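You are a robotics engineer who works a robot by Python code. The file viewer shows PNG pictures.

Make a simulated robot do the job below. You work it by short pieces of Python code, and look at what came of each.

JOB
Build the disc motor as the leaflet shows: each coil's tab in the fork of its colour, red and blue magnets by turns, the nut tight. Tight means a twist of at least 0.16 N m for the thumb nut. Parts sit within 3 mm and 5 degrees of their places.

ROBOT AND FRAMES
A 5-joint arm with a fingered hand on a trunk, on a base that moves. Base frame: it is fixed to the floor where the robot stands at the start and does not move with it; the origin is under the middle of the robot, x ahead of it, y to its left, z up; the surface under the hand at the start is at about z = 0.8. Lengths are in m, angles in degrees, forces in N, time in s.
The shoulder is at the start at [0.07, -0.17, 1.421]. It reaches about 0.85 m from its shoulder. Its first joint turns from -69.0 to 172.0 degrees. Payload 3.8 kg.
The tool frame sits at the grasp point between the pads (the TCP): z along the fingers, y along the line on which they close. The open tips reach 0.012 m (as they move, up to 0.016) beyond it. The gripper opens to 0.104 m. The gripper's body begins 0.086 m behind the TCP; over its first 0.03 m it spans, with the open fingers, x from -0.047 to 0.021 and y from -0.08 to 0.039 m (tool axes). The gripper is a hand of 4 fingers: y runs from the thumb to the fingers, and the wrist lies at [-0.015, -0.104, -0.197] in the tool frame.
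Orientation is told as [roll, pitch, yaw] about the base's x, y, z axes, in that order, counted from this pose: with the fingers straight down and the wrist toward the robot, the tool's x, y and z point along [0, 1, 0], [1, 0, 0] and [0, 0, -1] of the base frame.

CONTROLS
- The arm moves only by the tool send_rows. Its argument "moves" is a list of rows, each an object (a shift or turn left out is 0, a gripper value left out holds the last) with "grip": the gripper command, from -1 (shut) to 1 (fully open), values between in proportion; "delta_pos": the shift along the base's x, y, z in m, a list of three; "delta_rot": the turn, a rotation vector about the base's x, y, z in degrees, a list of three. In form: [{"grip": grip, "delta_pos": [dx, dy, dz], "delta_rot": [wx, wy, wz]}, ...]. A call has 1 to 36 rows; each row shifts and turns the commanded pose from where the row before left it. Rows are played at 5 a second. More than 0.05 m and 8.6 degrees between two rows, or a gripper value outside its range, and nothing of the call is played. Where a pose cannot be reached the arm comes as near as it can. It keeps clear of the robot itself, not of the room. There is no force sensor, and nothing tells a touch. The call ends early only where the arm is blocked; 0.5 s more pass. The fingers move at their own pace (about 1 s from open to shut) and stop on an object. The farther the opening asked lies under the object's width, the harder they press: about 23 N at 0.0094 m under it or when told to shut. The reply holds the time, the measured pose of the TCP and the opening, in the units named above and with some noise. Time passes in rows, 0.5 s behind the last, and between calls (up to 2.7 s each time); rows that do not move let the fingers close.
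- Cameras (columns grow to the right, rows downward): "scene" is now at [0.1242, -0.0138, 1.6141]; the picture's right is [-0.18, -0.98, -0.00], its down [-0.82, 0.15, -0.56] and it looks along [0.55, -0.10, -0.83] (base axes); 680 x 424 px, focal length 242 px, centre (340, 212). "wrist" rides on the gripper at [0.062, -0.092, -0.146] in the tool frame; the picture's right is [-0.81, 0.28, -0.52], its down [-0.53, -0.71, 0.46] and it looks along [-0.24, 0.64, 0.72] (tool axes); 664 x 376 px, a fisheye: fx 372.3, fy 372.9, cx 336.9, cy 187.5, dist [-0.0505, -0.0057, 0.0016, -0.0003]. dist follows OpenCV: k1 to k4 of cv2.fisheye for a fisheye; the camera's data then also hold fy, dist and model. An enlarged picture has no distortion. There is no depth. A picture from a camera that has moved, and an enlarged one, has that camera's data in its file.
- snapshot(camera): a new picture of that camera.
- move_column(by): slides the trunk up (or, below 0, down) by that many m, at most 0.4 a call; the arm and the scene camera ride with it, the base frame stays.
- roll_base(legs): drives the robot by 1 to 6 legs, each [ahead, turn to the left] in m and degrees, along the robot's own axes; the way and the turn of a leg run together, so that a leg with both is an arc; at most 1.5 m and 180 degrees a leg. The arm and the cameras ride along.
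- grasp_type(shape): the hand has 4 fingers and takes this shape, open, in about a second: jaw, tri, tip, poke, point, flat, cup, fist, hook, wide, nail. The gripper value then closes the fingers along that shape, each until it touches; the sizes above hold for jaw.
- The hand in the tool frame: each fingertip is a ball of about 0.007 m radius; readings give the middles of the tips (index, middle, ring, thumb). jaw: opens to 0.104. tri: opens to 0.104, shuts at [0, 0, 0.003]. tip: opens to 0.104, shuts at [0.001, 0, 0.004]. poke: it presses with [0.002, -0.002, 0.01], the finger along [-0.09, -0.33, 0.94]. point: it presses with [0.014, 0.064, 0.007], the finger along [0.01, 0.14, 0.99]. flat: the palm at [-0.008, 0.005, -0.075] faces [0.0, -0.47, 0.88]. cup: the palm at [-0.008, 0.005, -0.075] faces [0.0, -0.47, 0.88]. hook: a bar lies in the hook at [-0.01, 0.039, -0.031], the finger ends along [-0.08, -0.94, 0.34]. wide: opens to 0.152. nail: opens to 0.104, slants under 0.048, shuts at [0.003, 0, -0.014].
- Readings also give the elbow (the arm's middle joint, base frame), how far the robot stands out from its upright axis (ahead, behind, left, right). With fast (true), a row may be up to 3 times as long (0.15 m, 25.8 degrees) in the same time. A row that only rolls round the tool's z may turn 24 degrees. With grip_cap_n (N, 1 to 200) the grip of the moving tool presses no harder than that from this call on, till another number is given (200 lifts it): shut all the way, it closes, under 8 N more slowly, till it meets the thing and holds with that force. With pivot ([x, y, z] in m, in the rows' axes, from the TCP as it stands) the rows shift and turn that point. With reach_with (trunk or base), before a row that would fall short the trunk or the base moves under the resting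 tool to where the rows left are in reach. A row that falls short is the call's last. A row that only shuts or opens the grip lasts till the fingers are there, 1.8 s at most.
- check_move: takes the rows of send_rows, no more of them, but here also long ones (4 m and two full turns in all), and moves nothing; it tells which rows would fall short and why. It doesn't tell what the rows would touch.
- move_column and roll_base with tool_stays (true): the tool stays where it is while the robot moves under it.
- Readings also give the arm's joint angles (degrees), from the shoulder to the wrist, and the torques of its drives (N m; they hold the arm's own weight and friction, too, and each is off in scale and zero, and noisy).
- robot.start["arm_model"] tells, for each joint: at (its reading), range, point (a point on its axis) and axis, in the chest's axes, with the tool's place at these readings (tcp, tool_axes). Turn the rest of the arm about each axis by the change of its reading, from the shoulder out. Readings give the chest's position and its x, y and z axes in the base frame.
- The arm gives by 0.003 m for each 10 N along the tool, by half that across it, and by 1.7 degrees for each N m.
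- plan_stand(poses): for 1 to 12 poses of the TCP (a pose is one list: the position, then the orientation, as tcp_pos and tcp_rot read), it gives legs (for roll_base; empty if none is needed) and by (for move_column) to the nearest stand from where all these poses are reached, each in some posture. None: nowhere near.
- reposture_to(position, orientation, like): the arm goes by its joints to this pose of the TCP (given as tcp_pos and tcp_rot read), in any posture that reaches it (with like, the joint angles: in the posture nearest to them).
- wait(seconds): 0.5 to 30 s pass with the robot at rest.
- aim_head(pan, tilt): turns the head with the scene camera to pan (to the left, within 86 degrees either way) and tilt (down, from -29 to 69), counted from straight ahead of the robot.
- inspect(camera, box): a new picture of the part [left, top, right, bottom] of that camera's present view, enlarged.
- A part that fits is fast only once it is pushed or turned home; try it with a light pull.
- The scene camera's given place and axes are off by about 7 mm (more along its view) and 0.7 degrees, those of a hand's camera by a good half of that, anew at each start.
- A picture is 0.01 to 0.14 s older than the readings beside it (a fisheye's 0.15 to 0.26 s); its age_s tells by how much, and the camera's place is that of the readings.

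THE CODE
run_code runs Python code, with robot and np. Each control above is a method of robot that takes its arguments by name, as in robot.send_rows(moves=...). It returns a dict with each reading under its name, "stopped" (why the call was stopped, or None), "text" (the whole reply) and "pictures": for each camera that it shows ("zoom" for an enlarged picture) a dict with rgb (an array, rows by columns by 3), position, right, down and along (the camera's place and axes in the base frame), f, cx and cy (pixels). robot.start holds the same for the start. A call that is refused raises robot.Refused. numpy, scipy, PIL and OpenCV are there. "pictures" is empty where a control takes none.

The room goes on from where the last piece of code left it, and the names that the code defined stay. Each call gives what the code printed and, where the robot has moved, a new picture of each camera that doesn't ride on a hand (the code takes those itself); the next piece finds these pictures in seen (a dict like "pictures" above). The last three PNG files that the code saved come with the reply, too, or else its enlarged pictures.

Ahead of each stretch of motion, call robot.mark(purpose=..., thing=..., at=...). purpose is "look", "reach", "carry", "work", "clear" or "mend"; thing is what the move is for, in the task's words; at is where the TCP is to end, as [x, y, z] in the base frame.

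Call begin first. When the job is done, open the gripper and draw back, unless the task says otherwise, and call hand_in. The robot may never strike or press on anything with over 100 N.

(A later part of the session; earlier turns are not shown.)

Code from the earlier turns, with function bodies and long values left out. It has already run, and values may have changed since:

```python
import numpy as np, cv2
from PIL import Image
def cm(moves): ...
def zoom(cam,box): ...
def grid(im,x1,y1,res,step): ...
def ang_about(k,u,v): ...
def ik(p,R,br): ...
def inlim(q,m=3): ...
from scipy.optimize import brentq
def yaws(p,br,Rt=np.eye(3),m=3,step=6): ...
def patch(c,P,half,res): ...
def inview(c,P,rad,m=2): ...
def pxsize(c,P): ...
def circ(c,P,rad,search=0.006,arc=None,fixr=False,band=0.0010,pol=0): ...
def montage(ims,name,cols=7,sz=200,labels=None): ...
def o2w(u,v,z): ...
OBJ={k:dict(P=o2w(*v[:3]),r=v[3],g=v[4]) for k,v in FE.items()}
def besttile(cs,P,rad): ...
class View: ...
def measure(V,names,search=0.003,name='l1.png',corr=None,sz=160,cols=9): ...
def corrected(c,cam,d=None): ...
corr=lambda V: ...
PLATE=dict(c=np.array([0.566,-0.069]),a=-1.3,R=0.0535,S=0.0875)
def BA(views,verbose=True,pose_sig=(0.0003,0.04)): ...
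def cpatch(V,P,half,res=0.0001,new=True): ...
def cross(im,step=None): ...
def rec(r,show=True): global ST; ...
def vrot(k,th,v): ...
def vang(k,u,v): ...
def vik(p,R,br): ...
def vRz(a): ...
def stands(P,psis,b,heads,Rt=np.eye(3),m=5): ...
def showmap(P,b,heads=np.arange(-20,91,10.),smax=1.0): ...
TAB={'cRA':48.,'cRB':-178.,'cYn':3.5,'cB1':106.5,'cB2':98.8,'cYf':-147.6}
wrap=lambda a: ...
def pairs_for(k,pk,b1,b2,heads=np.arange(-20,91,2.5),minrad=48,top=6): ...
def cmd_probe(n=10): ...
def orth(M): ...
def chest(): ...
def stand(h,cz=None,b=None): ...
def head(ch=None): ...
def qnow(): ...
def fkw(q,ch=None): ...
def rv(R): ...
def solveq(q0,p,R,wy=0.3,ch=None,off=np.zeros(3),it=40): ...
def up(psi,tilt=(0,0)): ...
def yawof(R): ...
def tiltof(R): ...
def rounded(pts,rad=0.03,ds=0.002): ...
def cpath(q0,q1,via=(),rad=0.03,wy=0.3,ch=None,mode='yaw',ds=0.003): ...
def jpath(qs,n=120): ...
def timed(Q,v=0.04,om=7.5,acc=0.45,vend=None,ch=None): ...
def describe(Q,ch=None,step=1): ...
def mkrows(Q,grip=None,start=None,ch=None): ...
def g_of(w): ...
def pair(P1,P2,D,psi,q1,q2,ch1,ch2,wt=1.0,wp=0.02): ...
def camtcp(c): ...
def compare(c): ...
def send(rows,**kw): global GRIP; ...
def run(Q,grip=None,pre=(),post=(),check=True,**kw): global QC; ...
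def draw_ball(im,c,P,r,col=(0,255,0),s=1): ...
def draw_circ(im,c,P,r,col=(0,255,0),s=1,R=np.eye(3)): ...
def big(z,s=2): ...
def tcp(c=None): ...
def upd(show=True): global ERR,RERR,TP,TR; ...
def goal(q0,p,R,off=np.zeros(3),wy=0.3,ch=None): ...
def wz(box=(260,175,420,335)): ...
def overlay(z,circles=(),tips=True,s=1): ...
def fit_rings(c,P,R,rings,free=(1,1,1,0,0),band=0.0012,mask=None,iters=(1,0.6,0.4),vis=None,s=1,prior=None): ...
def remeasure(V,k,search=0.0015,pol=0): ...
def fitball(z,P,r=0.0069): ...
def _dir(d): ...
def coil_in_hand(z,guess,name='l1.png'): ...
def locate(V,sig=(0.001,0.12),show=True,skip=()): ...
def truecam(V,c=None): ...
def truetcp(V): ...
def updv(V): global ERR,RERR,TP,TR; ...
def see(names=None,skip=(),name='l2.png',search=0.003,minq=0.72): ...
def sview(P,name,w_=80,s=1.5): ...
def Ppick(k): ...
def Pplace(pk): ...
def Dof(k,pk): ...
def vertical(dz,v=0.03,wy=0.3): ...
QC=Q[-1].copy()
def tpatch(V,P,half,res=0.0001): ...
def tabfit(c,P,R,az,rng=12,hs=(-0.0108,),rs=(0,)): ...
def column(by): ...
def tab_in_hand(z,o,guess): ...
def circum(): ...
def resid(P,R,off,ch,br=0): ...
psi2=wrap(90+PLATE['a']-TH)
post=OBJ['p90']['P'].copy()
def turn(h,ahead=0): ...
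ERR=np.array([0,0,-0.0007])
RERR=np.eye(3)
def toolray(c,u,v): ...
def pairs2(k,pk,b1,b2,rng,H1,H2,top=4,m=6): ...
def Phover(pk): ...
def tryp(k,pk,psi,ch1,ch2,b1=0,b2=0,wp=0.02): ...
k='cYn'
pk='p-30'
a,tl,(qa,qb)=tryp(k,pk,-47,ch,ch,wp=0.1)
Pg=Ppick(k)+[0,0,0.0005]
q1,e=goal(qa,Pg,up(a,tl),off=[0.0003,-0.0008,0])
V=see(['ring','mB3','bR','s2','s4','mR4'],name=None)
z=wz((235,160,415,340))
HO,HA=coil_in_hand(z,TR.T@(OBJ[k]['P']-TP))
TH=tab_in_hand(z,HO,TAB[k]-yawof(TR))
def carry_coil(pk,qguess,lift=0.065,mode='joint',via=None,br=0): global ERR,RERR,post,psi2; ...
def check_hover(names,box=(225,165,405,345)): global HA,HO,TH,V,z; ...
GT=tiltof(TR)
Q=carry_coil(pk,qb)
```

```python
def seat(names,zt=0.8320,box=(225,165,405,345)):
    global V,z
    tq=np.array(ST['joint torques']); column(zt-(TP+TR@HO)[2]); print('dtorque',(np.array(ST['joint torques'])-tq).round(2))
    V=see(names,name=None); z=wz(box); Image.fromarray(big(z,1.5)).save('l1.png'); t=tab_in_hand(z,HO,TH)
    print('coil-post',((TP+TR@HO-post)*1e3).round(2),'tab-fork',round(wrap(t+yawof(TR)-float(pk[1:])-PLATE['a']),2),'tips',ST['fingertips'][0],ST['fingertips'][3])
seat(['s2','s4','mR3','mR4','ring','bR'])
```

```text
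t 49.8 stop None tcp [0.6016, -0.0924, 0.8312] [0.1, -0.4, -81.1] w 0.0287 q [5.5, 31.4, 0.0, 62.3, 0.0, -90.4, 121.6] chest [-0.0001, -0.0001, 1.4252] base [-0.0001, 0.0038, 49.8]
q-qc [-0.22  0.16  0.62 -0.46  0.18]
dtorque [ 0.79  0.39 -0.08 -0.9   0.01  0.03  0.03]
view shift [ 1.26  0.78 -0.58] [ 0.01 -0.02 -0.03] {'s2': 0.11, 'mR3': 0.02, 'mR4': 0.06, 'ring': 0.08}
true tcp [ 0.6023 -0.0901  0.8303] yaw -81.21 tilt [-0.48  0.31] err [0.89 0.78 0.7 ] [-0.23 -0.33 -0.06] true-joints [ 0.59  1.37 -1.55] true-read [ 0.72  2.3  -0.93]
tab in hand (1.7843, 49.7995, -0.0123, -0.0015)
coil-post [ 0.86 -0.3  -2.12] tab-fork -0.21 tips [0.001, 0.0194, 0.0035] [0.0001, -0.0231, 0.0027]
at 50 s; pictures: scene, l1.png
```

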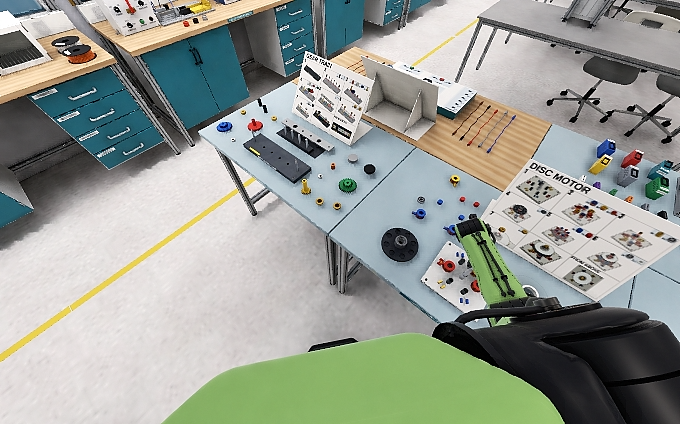

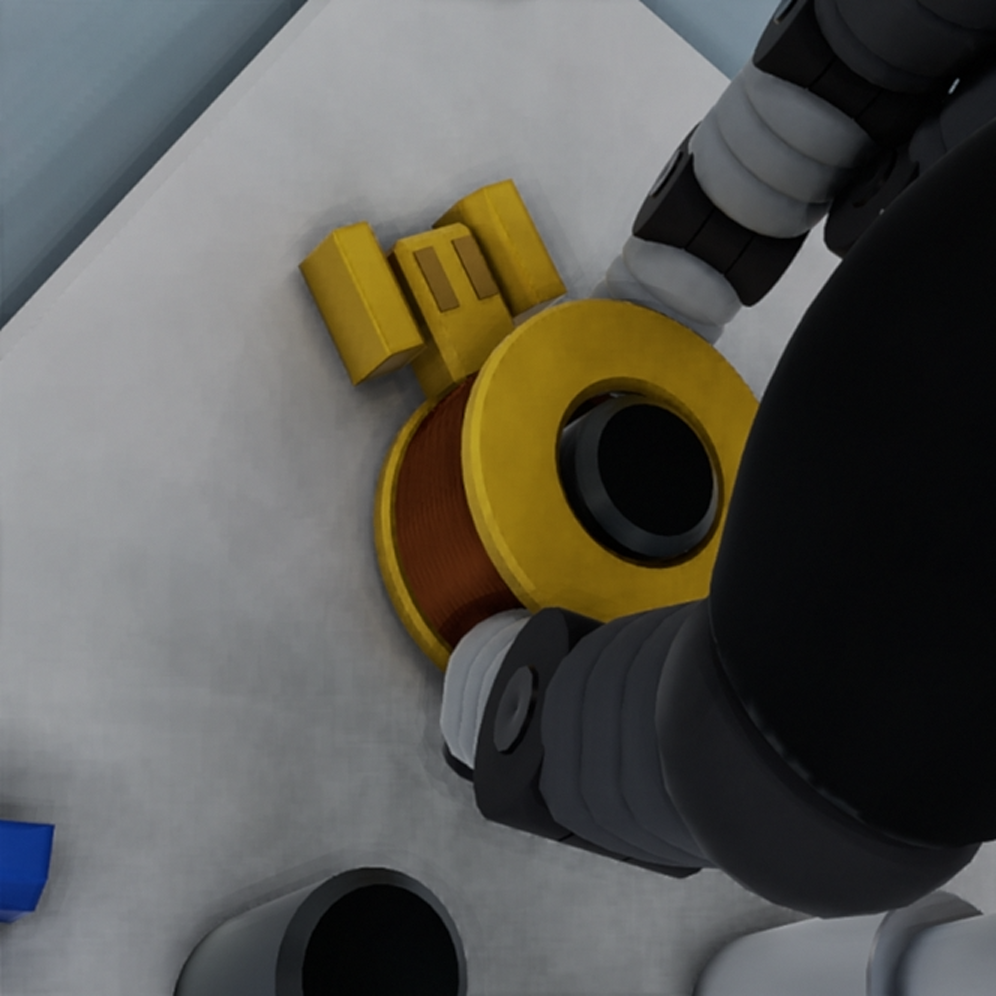

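```python
k='cB1'; pk='p30'; h0=head()
for cz in (1.34,1.36,1.38,1.40):
    r=tryp(k,pk,14,stand(h0,cz),stand(h0,cz),wp=0.05); print(cz,round(r[0],1),round(r[0]+Dof(k,pk),1),r[1].round(1),r[2][0].round(),r[2][1].round())
CZn=brentq(lambda cz:tryp(k,pk,14,stand(h0,cz),stand(h0,cz),wp=0.05)[1][0],1.3,1.41); a,tl,(qa,qb)=tryp(k,pk,14,stand(h0,CZn),stand(h0,CZn),wp=0.05); print(CZn,a,a+Dof(k,pk))
p0=fkw(QC)[0]; pe=fkw(qa)[0]; print(pe)
Q=timed(cpath(QC,qa,via=[p0+[0,0,0.07],pe+[-0.01,-0.03,0.02]],rad=0.035,mode='joint')); describe(Q,step=2)
```

```text
1.34 10.9 -68.1 [-0.9 -0. ] [ 22.  23.  61. -53.  36.] [   3.   35.   90. -109.  111.]
1.36 11.1 -67.9 [ 0.2 -0. ] [ 24.  22.  55. -49.  35.] [   3.   34.   86. -105.  111.]
1.38 11.3 -67.7 [ 1.3 -0. ] [ 26.  21.  48. -45.  34.] [   3.   33.   83. -101.  111.]
1.4 11.5 -67.4 [ 2.5 -0. ] [ 30.  21.  38. -39.  33.] [  3.  32.  79. -97. 111.]
1.3570936233952315 11.058489023629583 -67.93957922581913
[0.6969181  0.17245293 0.88426961]
0 [ 0.601 -0.091  0.83 ] yaw -81.1 [-0.2  0. ] [  6.  31.  62. -90. 121.]
2 [ 0.601 -0.091  0.859] yaw -77.7 [-1.8  0.1] [  2.  33.  71. -95. 119.]
4 [ 0.614 -0.056  0.9  ] yaw -66.0 [-0.3 -2. ] [  3.  34.  80. -99. 108.]
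6 [ 0.633 -0.004  0.901] yaw -52.4 [ 4.7 -2.6] [  8.  32.  77. -93.  95.]
8 [0.651 0.043 0.902] yaw -38.3 [ 7.6 -1.2] [ 12.  30.  74. -85.  81.]
10 [0.665 0.084 0.903] yaw -23.8 [7.7 0.4] [ 15.  28.  71. -77.  69.]
12 [0.679 0.121 0.903] yaw -9.5 [5.6 1.2] [ 18.  26.  68. -68.  55.]
14 [0.691 0.156 0.894] yaw 4.4 [2.1 0.8] [ 22.  24.  61. -57.  42.]
16 [0.697 0.172 0.884] yaw 11.1 [-0. -0.] [ 24.  22.  56. -50.  35.]
at 50 s; pictures: none, as the robot has not moved
```

```python
def leave(Q,thing,nxt,at,w_rel=0.046,w_next=0.056,after=4):
    global QC
    robot.mark(purpose='clear',thing=thing,at=(fkw(QC)[0]+[0,0,0.04]).tolist()); send([{'grip':g_of(w_rel)}])
    robot.mark(purpose='reach',thing=nxt,at=[float(x) for x in at]); rows=mkrows(Q)
    for r_ in rows[after:]: r_['grip']=g_of(w_next)
    t=cm(rows[:36]); assert t.startswith('every'),t
    send(rows); QC=Q[-1].copy(); print('q-qc',(qnow()-QC).round(2))
Q=timed(cpath(QC,qa,via=[p0+[0,0,0.07],pe+[-0.01,-0.03,0.02]],rad=0.035,mode='joint'),vend=0.015)
leave(Q,'near yellow coil','left blue coil',Ppick(k))
```

```text
t 51.3 stop None tcp [0.602, -0.0923, 0.8304] [0.1, -0.3, -81.3] w 0.0463 q [5.6, 31.3, 0.0, 61.9, 0.0, -90.1, 121.6] chest [0.0002, -0.0002, 1.4253] base [-0.0001, 0.0038, 49.8]
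t 54.9 stop None tcp [0.6994, 0.1713, 0.886] [0.0, 0.0, 10.6] w 0.0539 q [23.6, 22.5, 0.0, 56.1, 0.0, -50.0, 35.6] chest [0.0002, 0.0, 1.4253] base [-0.0001, 0.0038, 49.8]
q-qc [-0.    0.24  0.12 -0.34  0.37]
at 55 s; pictures: scene
```

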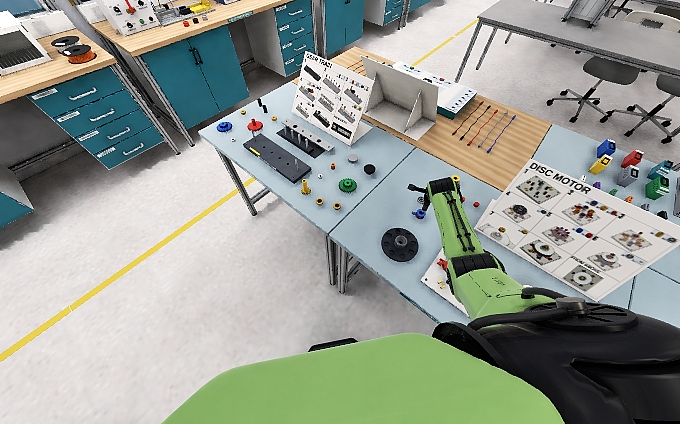

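```python
V=see(['cB1','bL','mB1','mB2','mR1','mR2','cYf','hub']); print('coil in tool',(TR.T@(OBJ[k]['P']-TP)*1e3).round(2))
sview(np.r_[PLATE['c'],0.82],'l1.png',100,1.6)
```

```text
view shift [ 0.35 -1.87  0.27] [-0.1  -0.05 -0.13] {'cB1': 0.08, 'bL': 0.11}
true tcp [0.6981 0.169  0.8855] yaw 10.48 tilt [0.03 0.03] err [ 0.99 -3.46  1.29] [ 0.03  0.03 -0.58] true-joints [-0.46 -1.07  0.13] true-read [-1.31 -2.26 -0.51]
coil in tool [ 3.52 -0.53 66.37]
at 55 s; pictures: l2.png, l1.png
```

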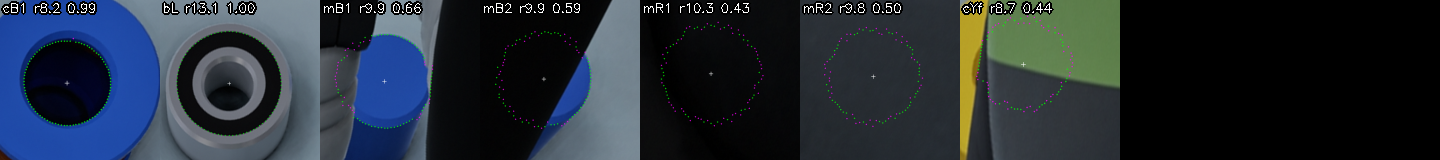

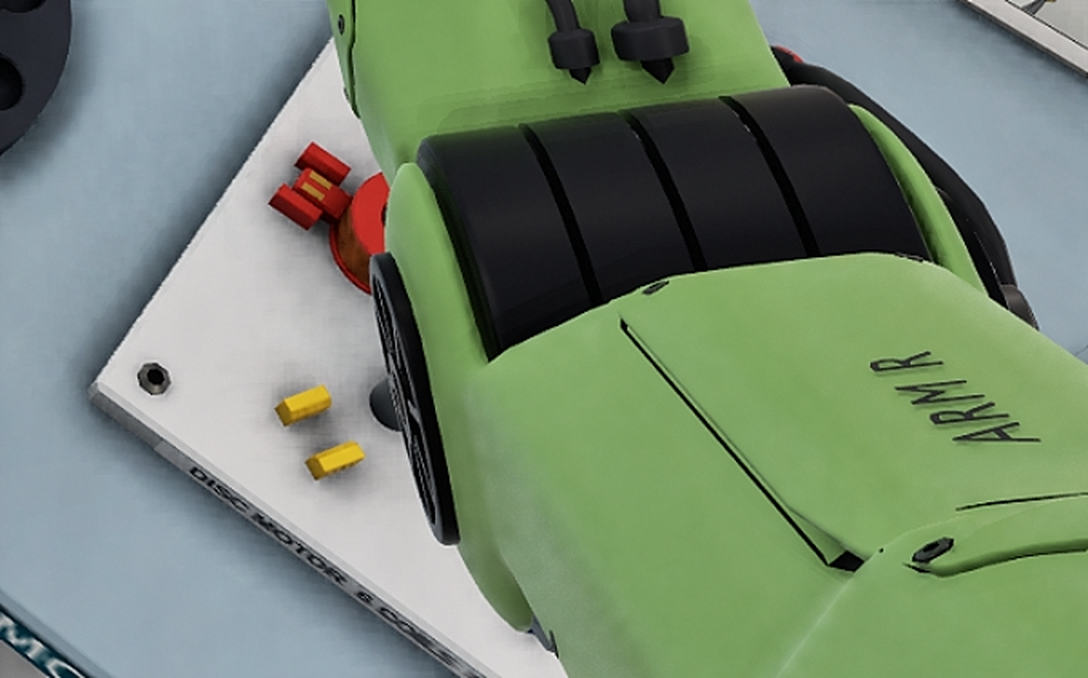

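```python
def nudge(d,wy=0.3,v=0.004):
    p,R=fkw(QC); q,e=solveq(QC,p+np.array(d,float),R,wy); print('nudge',(np.array(d)*1e3).round(2),e[3:].round(2)); run(timed(np.array([QC+(q-QC)*t for t in np.linspace(0,1,9)]),v=v,acc=1.0))
d=OBJ[k]['P']-(TP+TR@[0.0003,-0.0005,0]); nudge(d*[0.7,0.7,0])
column(Ppick(k)[2]+0.0003-TP[2])
V=see(['cB1','bL','mB1','cYf']); print('coil in tool',(TR.T@(OBJ[k]['P']-TP)*1e3).round(2))
```

```text
nudge [-0.46  2.23 -0.  ] [-0.04  0.   -0.27]
t 55.5 stop None tcp [0.6971, 0.172, 0.8848] [0.0, 0.0, 11.1] w 0.0539 q [23.7, 22.3, 0.0, 56.0, 0.0, -49.7, 35.2] chest [0.0001, 0.0, 1.4253] base [-0.0001, 0.0038, 49.8]
q-qc [-0.1   0.22  0.21 -0.14  0.25]
t 56.9 stop None tcp [0.6965, 0.1734, 0.8164] [0.0, 0.0, 11.0] w 0.0539 q [23.5, 22.3, 0.0, 56.6, 0.0, -50.2, 35.3] chest [-0.0001, -0.0009, 1.356] base [-0.0001, 0.0038, 49.8]
q-qc [-0.3   0.22  0.81 -0.64  0.35]
view shift [ 0.99  0.2  -0.25] [-0.01  0.03  0.05] {'cB1': 0.1, 'bL': 0.09}
true tcp [0.6976 0.1743 0.8165] yaw 11.12 tilt [ 0.1  -0.04] err [1.16 0.38 1.48] [-0.08  0.06 -0.2 ] true-joints [ 0.91  2.21 -0.67] true-read [1.1  0.86 0.14]
coil in tool [-1.66 -1.06 -2.57]
at 57 s; pictures: scene, l2.png
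```

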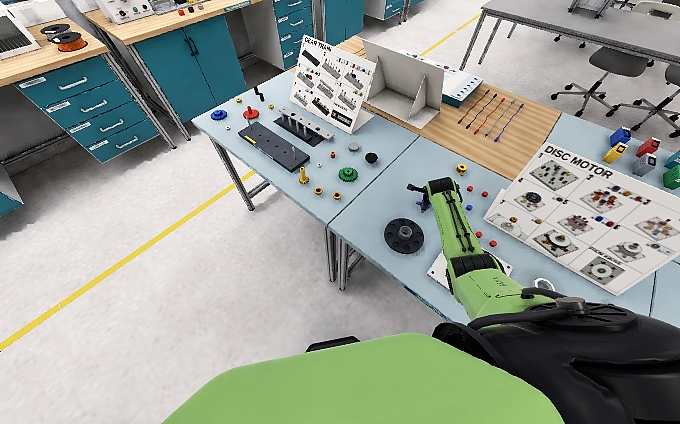

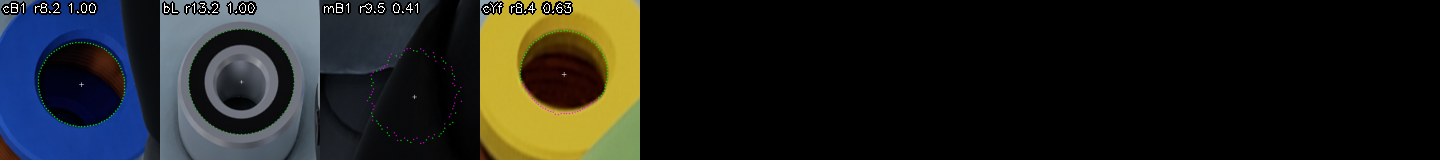

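```python
send([{'grip':-1}]); print(ST['fingertips'][0],ST['fingertips'][3])
V=see(['bL'],name=None)
g=TR.T@(OBJ[k]['P']-TP); g[2]=-0.0028
z=wz((225,165,405,345)); HO,HA=coil_in_hand(z,g); TH=tab_in_hand(z,HO,TAB[k]-yawof(TR)); print(TH+yawof(TR))
GT=tiltof(TR); Q=carry_coil(pk,qb,lift=0.075)
```

```text
t 58.8 stop None tcp [0.6979, 0.1727, 0.8146] [0.0, 0.0, 11.0] w 0.0297 q [23.6, 22.3, 0.0, 56.3, 0.0, -50.0, 35.2] chest [0.0001, -0.0008, 1.3561] base [-0.0001, 0.0038, 49.8]
[0.0002, 0.0184, 0.0038] [0.0, -0.0231, 0.0029]
view shift [ 0.59 -0.36  0.68] [-0.01 -0.05 -0.01] {'bL': 0.02}
true tcp [0.6965 0.1738 0.8169] yaw 11.02 tilt [-0.08 -0.03] err [-0.07 -0.2   1.91] [-0.04 -0.13 -0.31] true-joints [-0.74  1.87  0.39] true-read [-1.43  1.12  2.35]
coil in tool [-0.75 -0.54 -2.8 ] axis [-1.13  2.89] bore r 8.51 [(2, 0.23), (77, 0.0), (12, 0.09)]
tab in hand (5.8786, 100.0335, -0.0123, -0.0005)
111.05001485220666
psi2 -71.2 rest [-0.   -0.    0.    0.12 -0.06 -0.08]
0 [0.697 0.174 0.815] yaw 11.3 [0. 0.] [ 24.  22.  56. -50.  35.]
3 [0.693 0.166 0.884] yaw 3.3 [1.5 0.2] [ 22.  25.  72. -68.  42.]
6 [0.669 0.112 0.889] yaw -18.1 [6.3 0.3] [ 18.  28.  79. -84.  62.]
9 [0.643 0.053 0.887] yaw -40.1 [ 6.5 -1.7] [ 13.  31.  85. -97.  82.]
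12 [ 0.616 -0.01   0.885] yaw -61.1 [ 1.6 -1.6] [   7.   34.   89. -108.  103.]
15 [ 0.604 -0.035  0.865] yaw -69.9 [-0.2 -0.2] [   4.   34.   87. -108.  112.]
17 [ 0.603 -0.038  0.858] yaw -71.2 [-0.2 -0. ] [   4.   34.   86. -107.  113.]
at 59 s; pictures: scene, l1.png
```

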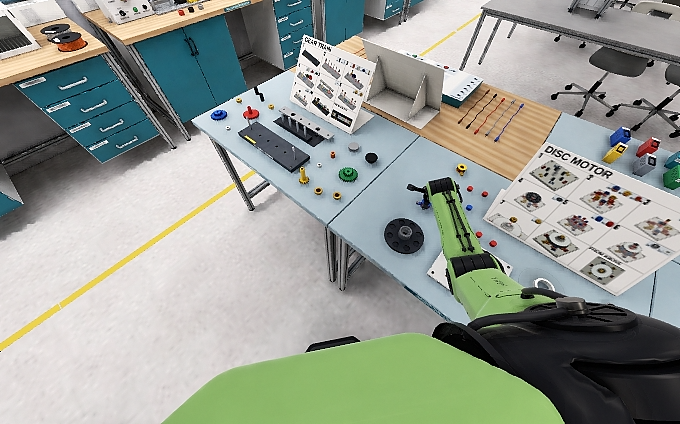

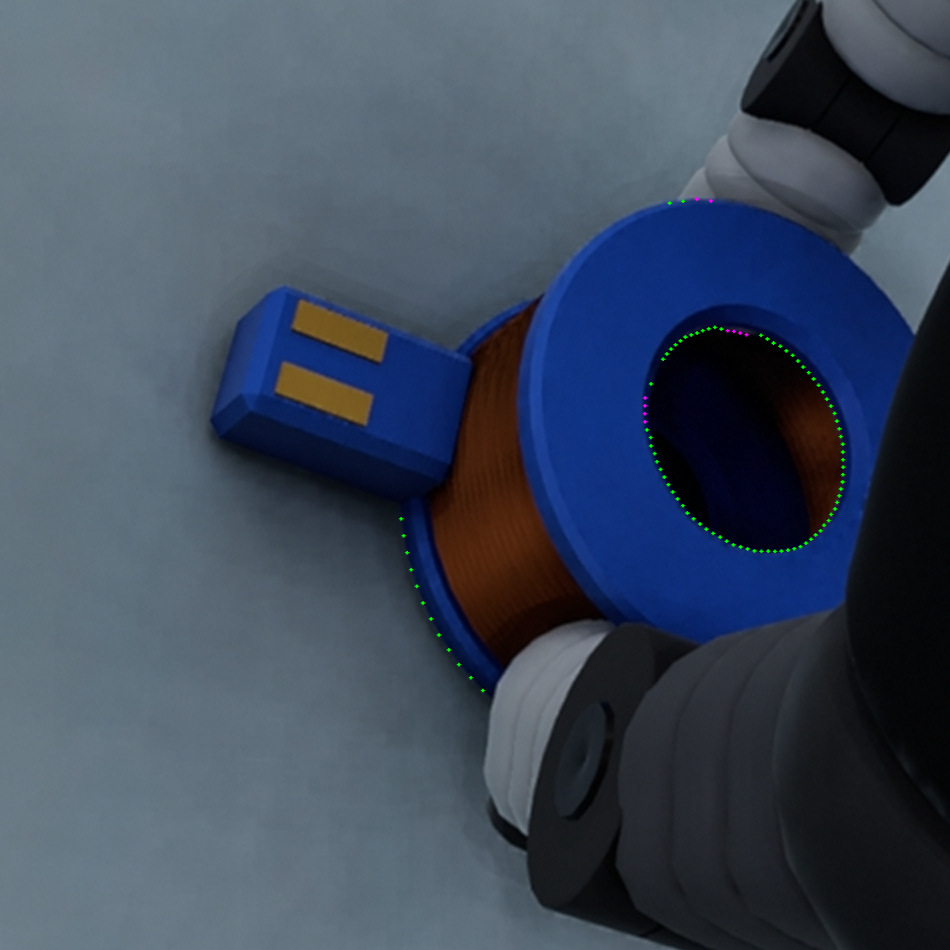

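```python
TH-=1.0; Q=carry_coil(pk,qb,lift=0.075)
robot.mark(purpose='carry',thing='left blue coil',at=np.r_[post[:2],0.83].tolist()); run(Q)
```

```text
psi2 -70.2 rest [-0.   -0.    0.    0.07 -0.04 -0.04]
0 [0.697 0.174 0.815] yaw 11.3 [0. 0.] [ 24.  22.  56. -50.  35.]
3 [0.693 0.166 0.884] yaw 3.4 [1.4 0.2] [ 22.  25.  72. -68.  42.]
6 [0.669 0.112 0.889] yaw -17.9 [6.3 0.2] [ 18.  28.  79. -84.  62.]
9 [0.643 0.052 0.887] yaw -39.7 [ 6.4 -1.7] [ 13.  31.  85. -97.  82.]
12 [ 0.615 -0.01   0.885] yaw -60.5 [ 1.5 -1.6] [   6.   34.   89. -107.  102.]
15 [ 0.604 -0.035  0.865] yaw -69.0 [-0.2 -0.2] [   4.   34.   87. -108.  111.]
17 [ 0.603 -0.038  0.858] yaw -70.2 [-0.2 -0. ] [   4.   34.   86. -107.  113.]
t 62.6 stop None tcp [0.6035, -0.0395, 0.858] [-0.2, -0.3, -70.4] w 0.029 q [3.8, 34.2, 0.0, 86.0, 0.0, -107.1, 112.5] chest [0.0003, -0.0008, 1.3561] base [-0.0001, 0.0038, 49.8]
q-qc [ 0.15  0.21 -0.11 -0.36 -0.04]
at 63 s; pictures: scene
```

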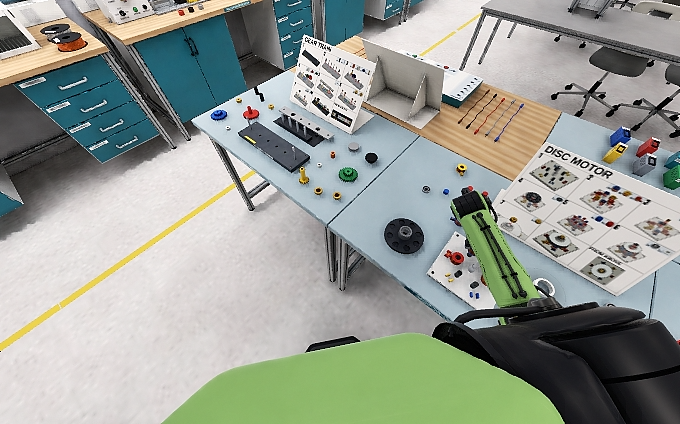

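```python
check_hover(['s1','s2','s4','mR3','mR4','ring','cB2','bR','p-150','p150'])
```

```text
view shift [ 0.47 -0.02  1.77] [-0.07  0.01 -0.02] {'s1': 0.05, 's2': 0.07, 's4': 0.06, 'mR3': 0.02, 'mR4': 0.06, 'cB2': 0.07, 'p-150': 0.06}
true tcp [ 0.6055 -0.0386  0.86  ] yaw -70.41 tilt [-0.53 -0.03] err [ 2.15 -0.3   2.34] [-0.34 -0.13 -0.22] true-joints [1.05 1.44 0.6 ] true-read [1.97 0.93 1.95]
coil in tool [-1.02 -0.36 -2.8 ] axis [-0.5   2.35] bore r 8.39 [(1, 0.23), (75, -0.0), (14, 0.1)]
tab in hand (4.9714, 99.2835, -0.0123, -0.0005)
coil-post [ 2.07 -0.6  28.21] tab-fork 0.07 tips [0.0002, 0.0184, 0.0038] [0.0, -0.0231, 0.0029]
at 63 s; pictures: l2.png, l1.png, l3.png
```

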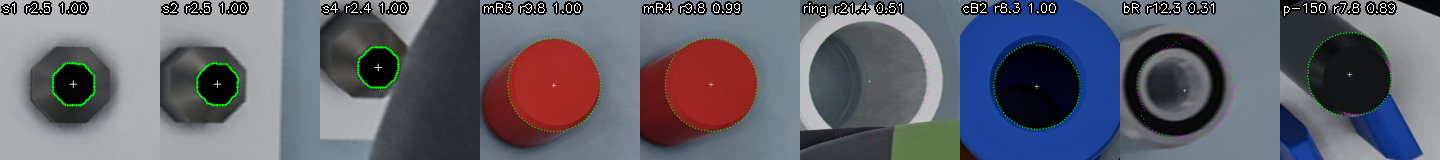

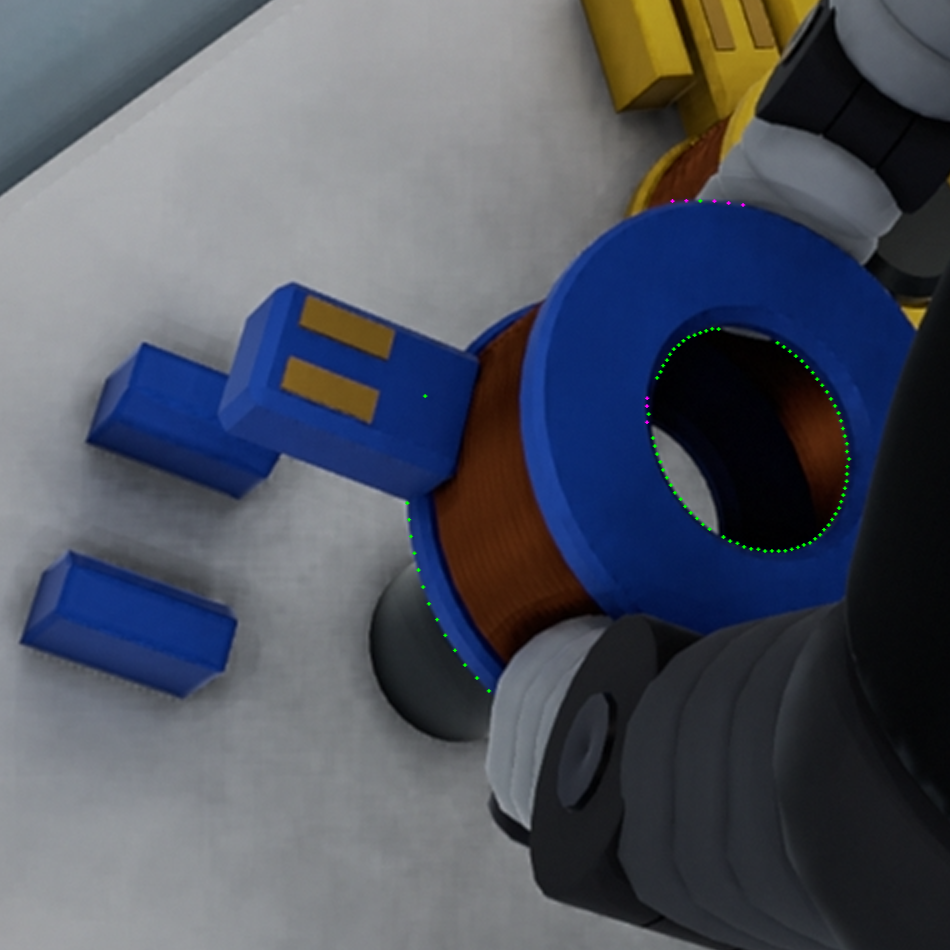

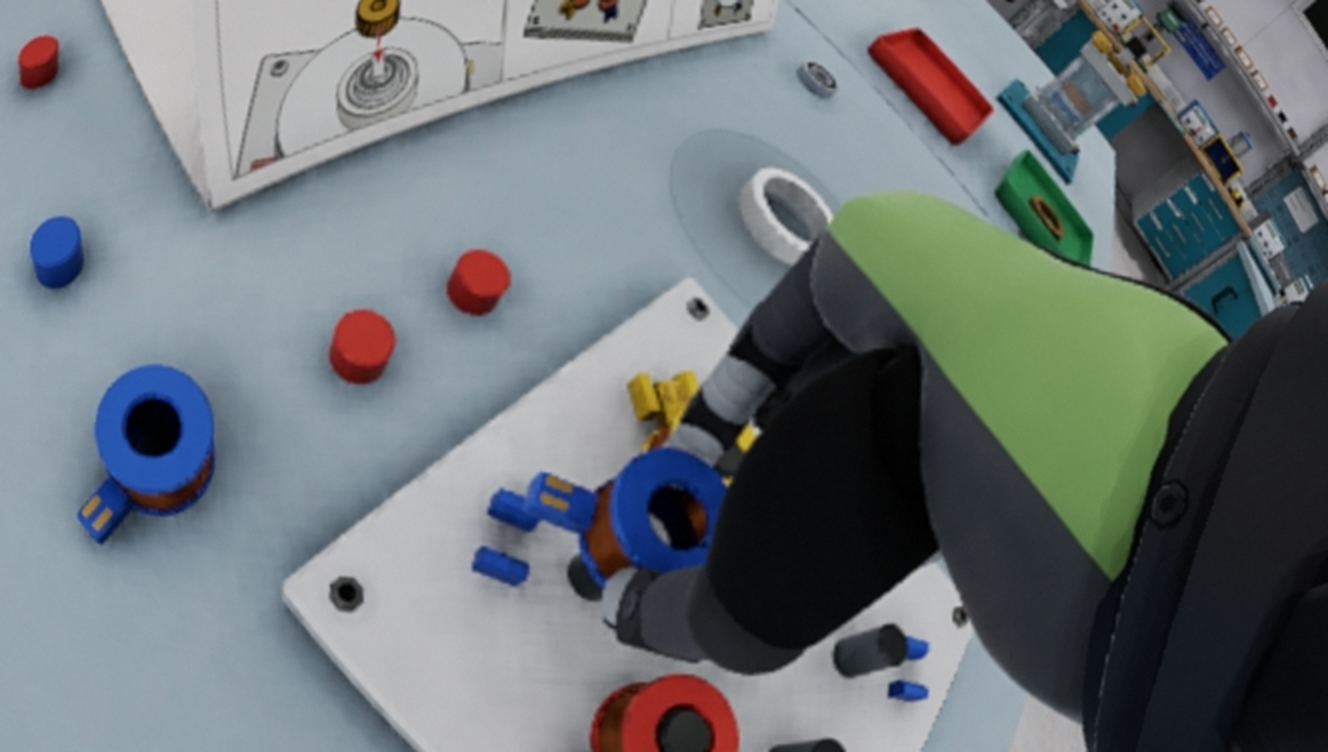

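```python
nudge([-0.0014,0,-0.003]); TP=TP+[-0.0014,0,-0.0035]
seat(['s1','s2','mR3','mR4','cB2','p-150'])
```

```text
nudge [-1.4  0.  -3. ] [-0.14  0.07  0.08]
t 63.2 stop None tcp [0.6028, -0.041, 0.8565] [-0.2, -0.4, -70.5] w 0.029 q [3.5, 34.0, 0.0, 86.0, 0.0, -106.8, 112.7] chest [0.0002, -0.0009, 1.3561] base [-0.0001, 0.0038, 49.8]
q-qc [ 0.02  0.22  0.12 -0.44 -0.06]
t 64.2 stop None tcp [0.6036, -0.0395, 0.8302] [0.0, -0.3, -70.4] w 0.0286 q [3.4, 34.0, 0.0, 86.0, 0.0, -106.7, 112.8] chest [0.0001, -0.0002, 1.3283] base [-0.0001, 0.0038, 49.8]
q-qc [-0.08  0.22  0.12 -0.34  0.04]
dtorque [-0.44 -1.08 -0.08 -0.49  0.    0.   -0.04]
view shift [0.07 1.14 0.16] [ 0.11 -0.   -0.  ] {'s1': 0.07, 's2': 0.04, 'mR3': 0.04, 'mR4': 0.07, 'cB2': 0.13}
true tcp [ 0.6035 -0.0383  0.8296] yaw -70.41 tilt [-0.3  -0.04] err [ 1.53 -0.58  2.52] [-0.26 -0.08 -0.14] true-joints [1.27 1.57 1.07] true-read [-0.14  1.23 -0.62]
tab in hand (4.972, 98.7835, -0.0123, -0.001)
coil-post [ 0.06 -0.3  -2.16] tab-fork -0.43 tips [0.0002, 0.0184, 0.0038] [0.0, -0.0231, 0.0029]
at 64 s; pictures: scene, l1.png
```

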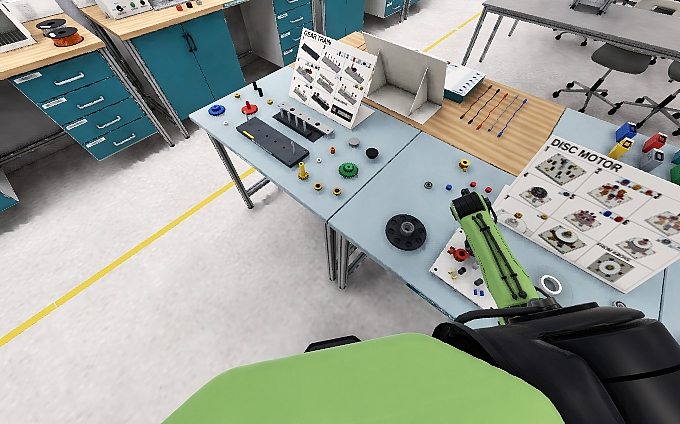

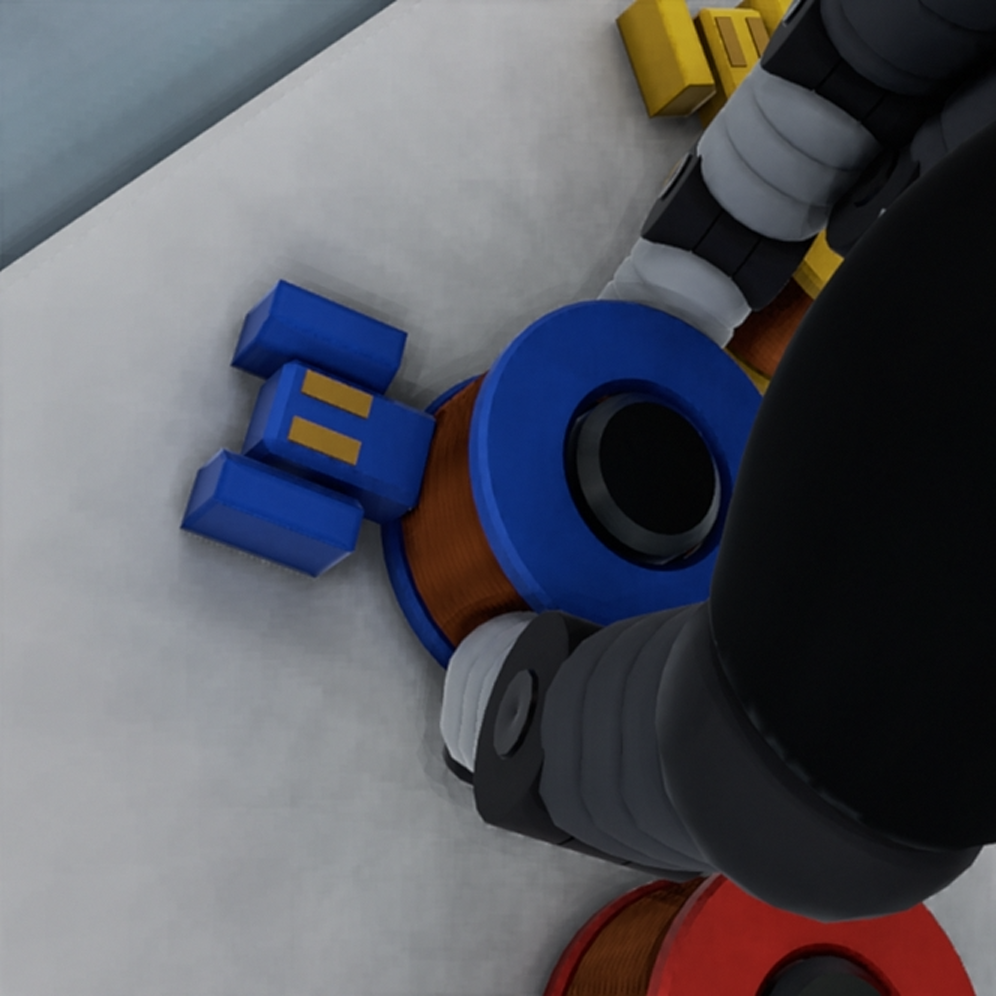

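```python
def after_legs(legs):
    c=chest()[0][:2].copy(); h=head()
    for a,t in legs:
        if abs(t)<1e-6: c+=a*np.array([np.cos(np.radians(h)),np.sin(np.radians(h))])
        else: c+=a*np.sinc(t/360)*np.array([np.cos(np.radians(h+t/2)),np.sin(np.radians(h+t/2))])
        h+=t
    return c,h
k='cYf'; pk='p150'
for legs in ([[0.2,-7]],[[0.2,-10]],[[0.21,-8]],[[0.215,-10]]):
    b,h=after_legs(legs); print(legs,b.round(3),round(h,1),np.hypot(*(b-[0.427,0.34])).round(3))
    D=Dof(k,pk); p2=np.arange(-100,-74,3.); A=stands(Ppick(k),p2-D,b,np.array([h]),m=4); B=stands(Phover(pk),p2,b,np.array([h]),m=4)
    for a in A:
        for x in B:
            if abs(a[0]+D-x[0])<0.1: print('   pick psi%.0f cz%.3f %s s%.2f | place psi%.0f cz%.3f %s s%.2f'%(a[0],a[2],a[4].round().astype(int),a[5],x[0],x[2],x[4].round().astype(int),x[5]))
b,h=after_legs([[0.21,-8]]); pairs2('cB2','p-150',b,b,(108,130),np.arange(-10,30,2.),np.arange(-10,30,2.),4)
```

```text
[[0.2, -7]] [0.138 0.144] 42.8 0.349
   pick psi-20 cz1.003 [ 55  38  66 -96  36] s0.19 | place psi-85 cz1.410 [ -32   29  112 -105  138] s0.24
   pick psi-20 cz1.184 [ 41  34  54 -73  45] s0.16 | place psi-85 cz1.410 [ -32   29  112 -105  138] s0.24
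   pick psi-17 cz0.957 [ 61  38  65 -99  30] s0.19 | place psi-82 cz1.396 [ -34   30  115 -106  136] s0.25
   pick psi-17 cz1.233 [ 40  33  46 -63  44] s0.16 | place psi-82 cz1.396 [ -34   30  115 -106  136] s0.25
   pick psi-14 cz0.924 [  66   39   64 -100   25] s0.20 | place psi-79 cz1.384 [ -36   31  118 -107  135] s0.27
   pick psi-14 cz1.269 [ 41  32  38 -54  41] s0.16 | place psi-79 cz1.384 [ -36   31  118 -107  135] s0.27
   pick psi-11 cz1.296 [ 44  31  27 -44  37] s0.21 | place psi-76 cz1.372 [ -37   33  121 -107  134] s0.28
[[0.2, -10]] [0.142 0.141] 39.8 0.348
[[0.21, -8]] [0.146 0.15 ] 41.8 0.339
   pick psi-20 cz0.992 [ 55  38  68 -98  35] s0.19 | place psi-85 cz1.400 [ -34   29  115 -107  138] s0.25
   pick psi-20 cz1.192 [ 39  34  57 -73  45] s0.16 | place psi-85 cz1.400 [ -34   29  115 -107  138] s0.25
   pick psi-17 cz0.949 [  61   38   68 -101   30] s0.19 | place psi-82 cz1.386 [ -35   31  118 -107  136] s0.27
   pick psi-17 cz1.240 [ 38  32  49 -63  44] s0.15 | place psi-82 cz1.386 [ -35   31  118 -107  136] s0.27
   pick psi-14 cz1.276 [ 39  31  40 -54  41] s0.15 | place psi-79 cz1.374 [ -37   32  121 -108  135] s0.28
   pick psi-11 cz1.305 [ 42  30  30 -45  38] s0.18 | place psi-76 cz1.363 [ -38   34  124 -108  134] s0.30
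[[0.215, -10]] [0.152 0.151] 39.8 0.333
cB2 p-150 107.3 81
  1.80 pick psi7 h2.0 cz1.205 br0 [ 18  -3 104 -85  -5] s0.18 | place psi114 h2.0 cz1.186 br1 [-55 139 111  37  39] s0.29
  2.40 pick psi13 h-6.0 cz1.238 br0 [ 19 -12  93 -77 -18] s0.16 | place psi120 h4.0 cz1.214 br1 [-60 139 108  38  33] s0.28
  2.48 pick psi1 h8.0 cz1.151 br0 [ 20   5 113 -96   7] s0.22 | place psi108 h0.0 cz1.154 br1 [-49 139 114  37  46] s0.30
  3.06 pick psi1 h14.0 cz1.382 br0 [  6   9  82 -52  15] s0.12 | place psi108 h4.0 cz1.212 br1 [-57 133 111  32  41] s0.33
at 64 s; pictures: none, as the robot has not moved
```

```python
legs=[[0.195,-7]]; b,h=after_legs(legs); D=Dof(k,pk)
A=[a for a in stands(Ppick(k),np.array([-16.]),b,np.array([h]),m=4) if a[2]>1.1][0]; print(b,h,A)
qa=A[4]; p0=fkw(QC)[0]; pe=fkw(qa)[0]
Q=timed(cpath(QC,qa,via=[p0+[0,0,0.06]],rad=0.035,mode='joint')); describe(Q,step=2)
# first centimetres slower so the fingers slip out between the neighbours
leave(Q,'left blue coil','far yellow coil',Ppick(k),w_rel=0.039)
r=rec(robot.roll_base(legs=legs)); print(r['stopped'],head(),ST['stands out'])
```

```text
[0.13477144 0.14065926] 42.78652175872329 (np.float64(-16.0), np.float64(42.78652175872329), np.float64(1.2307746254137097), 0, array([ 41.29273465,  32.57170868,  44.88749329, -61.91674715,
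        42.23262932]), np.float64(0.15885350243811353))
0 [ 0.602 -0.038  0.827] yaw -70.3 [-0. -0.] [   3.   34.   86. -106.  113.]
2 [ 0.603 -0.037  0.864] yaw -68.8 [-1.8 -0.1] [   3.   36.   92. -112.  111.]
4 [ 0.655 -0.002  0.894] yaw -58.3 [ 1.1 -1.5] [  13.   37.   86. -108.   96.]
6 [0.708 0.034 0.901] yaw -44.2 [ 3.9 -0.9] [ 22.  36.  75. -96.  80.]
8 [0.753 0.065 0.906] yaw -29.8 [3.9 0.1] [ 29.  35.  64. -83.  65.]
10 [0.794 0.092 0.911] yaw -15.7 [1.6 0.3] [ 37.  33.  52. -69.  50.]
12 [0.814 0.105 0.914] yaw -9.0 [-0. -0.] [ 41.  33.  45. -62.  42.]
t 65.5 stop None tcp [0.6036, -0.0395, 0.8297] [-0.1, -0.3, -70.3] w 0.0392 q [3.4, 34.0, 0.0, 86.0, 0.0, -106.6, 112.7] chest [0.0004, -0.0001, 1.3283] base [-0.0001, 0.0038, 49.8]
t 68.3 stop None tcp [0.8158, 0.1024, 0.9171] [0.1, -0.1, -9.3] w 0.0552 q [41.6, 32.9, 0.0, 44.5, 0.0, -61.8, 42.3] chest [0.0005, -0.0003, 1.3282] base [-0.0001, 0.0038, 49.8]
q-qc [ 0.31  0.33 -0.39  0.12  0.07]
t 70.3 stop None tcp [0.955, 0.1406, 0.9143] [0.1, -0.2, -16.6] w 0.0552 q [41.2, 32.9, 0.0, 45.1, 0.0, -62.0, 42.6] chest [0.133, 0.1384, 1.3292] base [0.1307, 0.1398, 43.1]
None 42.811738393422765 [0.645, 0.272, 0.309, 0.609]
at 70 s; pictures: scene
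```

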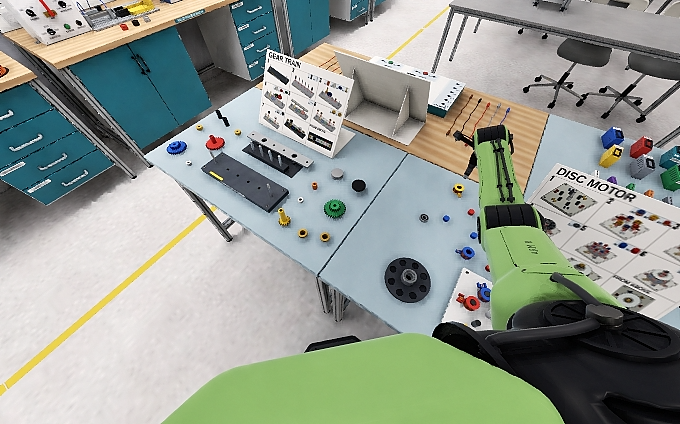

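```python
V=see(['cYf','mR1','mR2'],search=0.004); print('coil in tool',(TR.T@(OBJ[k]['P']-TP)*1e3).round(2))
Image.fromarray(V.base['rgb']).resize((1328,752),Image.LANCZOS).save('l3.png')
z=sview(np.r_[PLATE['c'],0.82],'l1.png',130,1.6)
```

```text
view shift [-0.31 -0.99  0.27] [-0.06  0.01 -0.02] {'cYf': 0.02}
true tcp [0.9536 0.1406 0.916 ] yaw -16.41 tilt [-0.25  0.07] err [ 0.78 -3.66  2.23] [ 0.03 -0.31 -0.43] true-joints [-0.72 -0.28  0.23] true-read [-1.42  0.04  1.69]
coil in tool [ 5.81 -0.73 96.88]
at 70 s; pictures: l2.png, l3.png, l1.png
```

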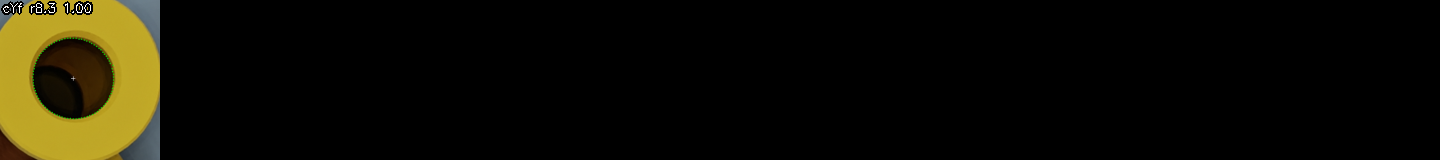

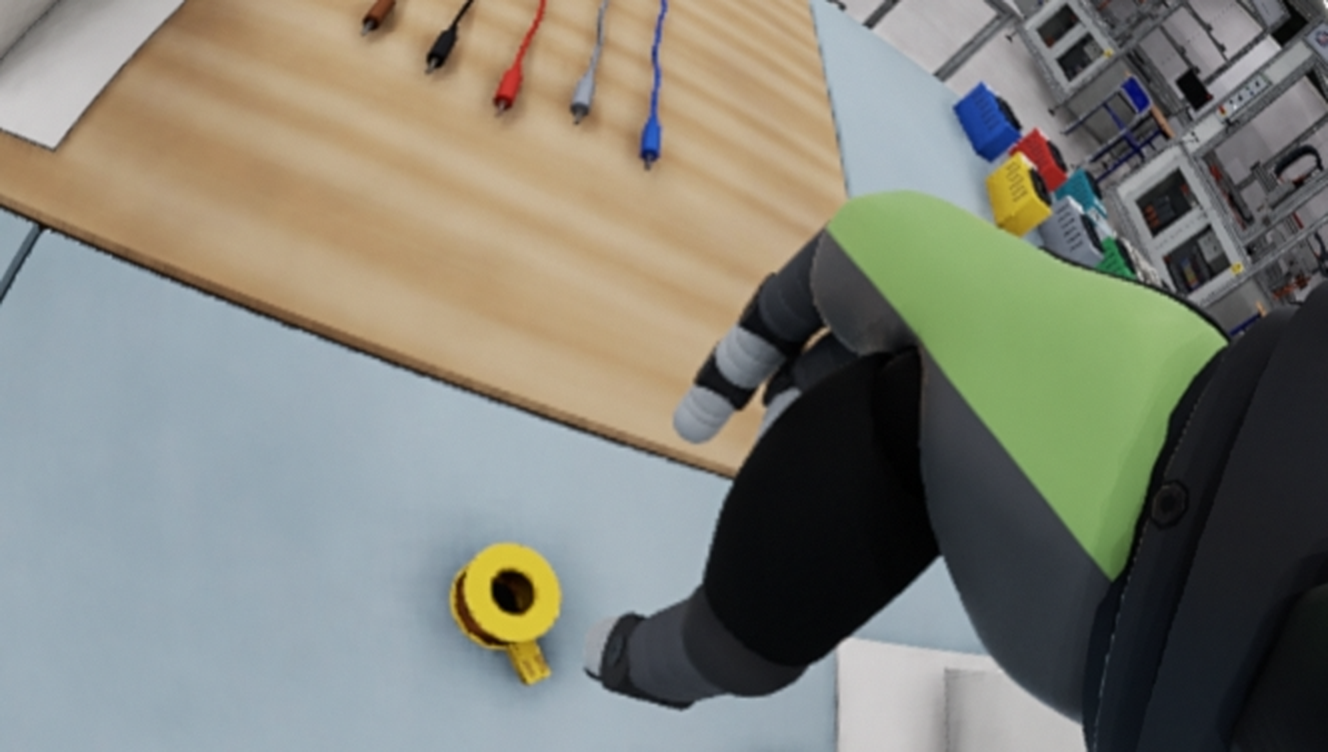

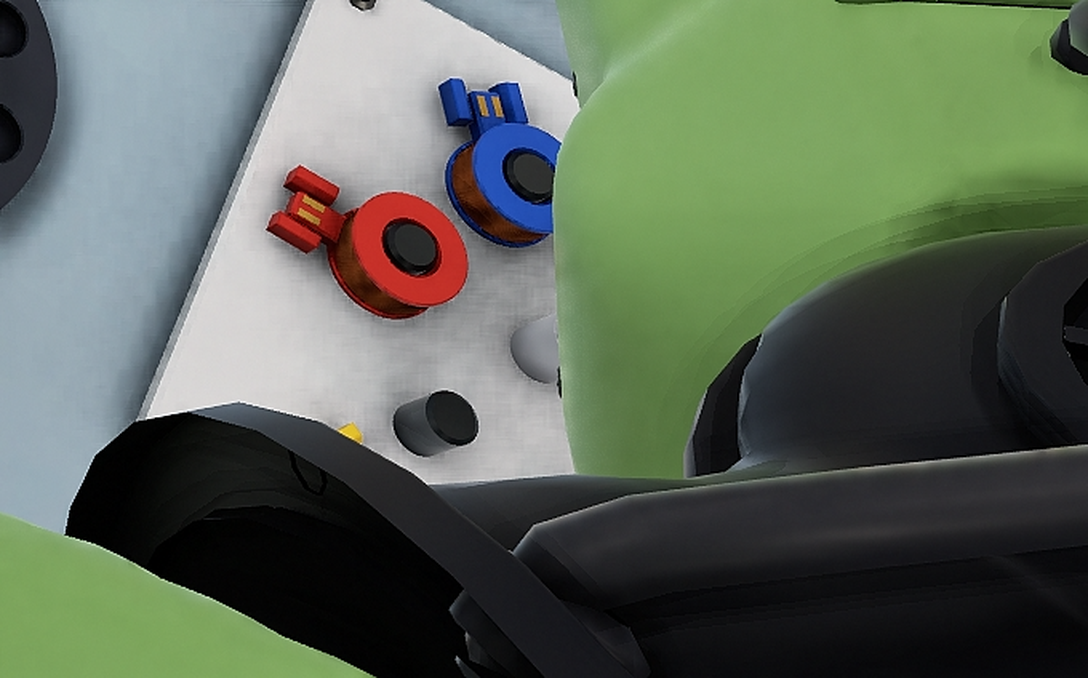

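```python
P=OBJ[k]['P']; zt=V.get(P,0.035); print(tabfit(truecam(V,zt),P,np.eye(3),TAB[k],hs=(-0.0123,),rs=(-0.0005,)))
d=P-TP; nudge([d[0]*0.7,0.0042,0])
column(Ppick(k)[2]+0.0008-TP[2]); print(ST['elbow'])
V=see(['cYf']); print('coil in tool',(TR.T@(OBJ[k]['P']-TP)*1e3).round(2))
```

```text
(2.3806, -146.1, -0.0123, -0.0005)
nudge [0.96 4.2  0.  ] [-0.09  0.05 -0.68]
t 71.1 stop None tcp [0.953, 0.1429, 0.9133] [0.3, 0.0, -15.9] w 0.0552 q [41.8, 32.6, 0.0, 44.1, 0.0, -61.3, 42.0] chest [0.1319, 0.1372, 1.3288] base [0.1307, 0.1397, 43.1]
q-qc [-0.08  0.34 -0.01  0.05  0.46]
t 72.8 stop None tcp [0.9541, 0.1445, 0.8171] [0.2, -0.1, -15.9] w 0.0552 q [41.7, 32.6, 0.0, 44.6, 0.0, -61.6, 42.1] chest [0.1312, 0.1375, 1.2294] base [0.1307, 0.1398, 43.1]
q-qc [-0.18  0.34  0.49 -0.25  0.56]
[0.5788, 0.0687, 1.0347]
view shift [ 0.74  0.86 -0.1 ] [ 0.03 -0.02  0.03] {'cYf': 0.02}
true tcp [0.9545 0.1455 0.8162] yaw -15.86 tilt [-0.28  0.4 ] err [ 2.04 -2.2   1.36] [ 0.22 -0.39 -0.54] true-joints [ 0.6   0.93 -1.31] true-read [ 0.37  0.98 -0.88]
coil in tool [ 1.05  0.23 -2.89]
at 73 s; pictures: scene, l2.png
```

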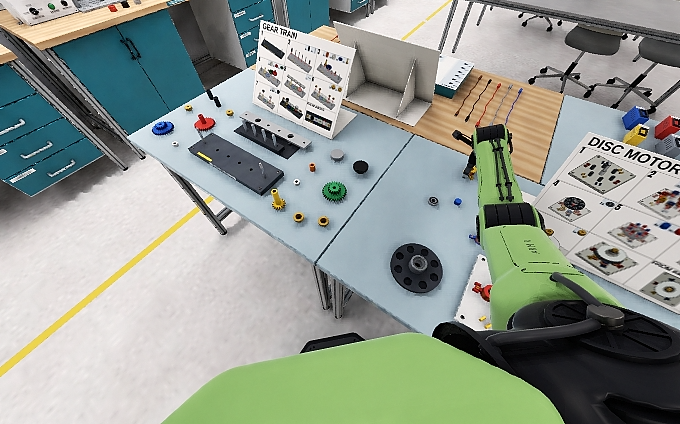

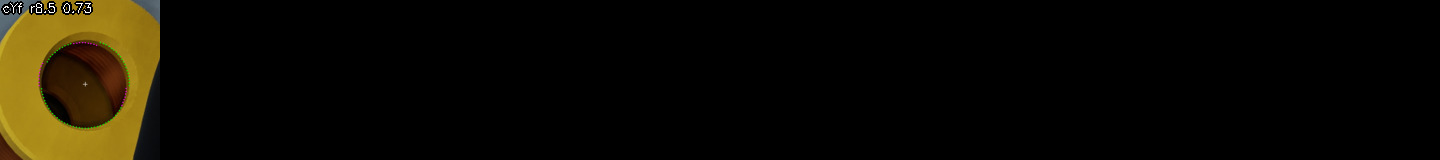

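```python
g=TR.T@(OBJ[k]['P']-TP)
send([{'grip':-1}]); print(ST['fingertips'][0],ST['fingertips'][3])
z=wz((235,175,415,355)); HO,HA=coil_in_hand(z,g)
VS=View('scene'); im=cross(tpatch(VS,OBJ[k]['P']-[0,0,0.0123],0.045),100); Image.fromarray(im).save('l2.png')
```

```text
t 74.7 stop None tcp [0.9538, 0.1437, 0.8155] [0.2, -0.1, -15.9] w 0.0293 q [41.7, 32.6, 0.0, 44.3, 0.0, -61.4, 42.1] chest [0.1315, 0.1375, 1.2294] base [0.1307, 0.1398, 43.1]
[0.0015, 0.0205, 0.0033] [0.0005, -0.0216, 0.0029]
coil in tool [ 1.93 -0.16 -2.88] axis [-0.11  0.1 ] bore r 8.50 [(22, -0.05), (64, 0.04), (9, 0.0)]
at 75 s; pictures: scene, l1.png, l2.png
```

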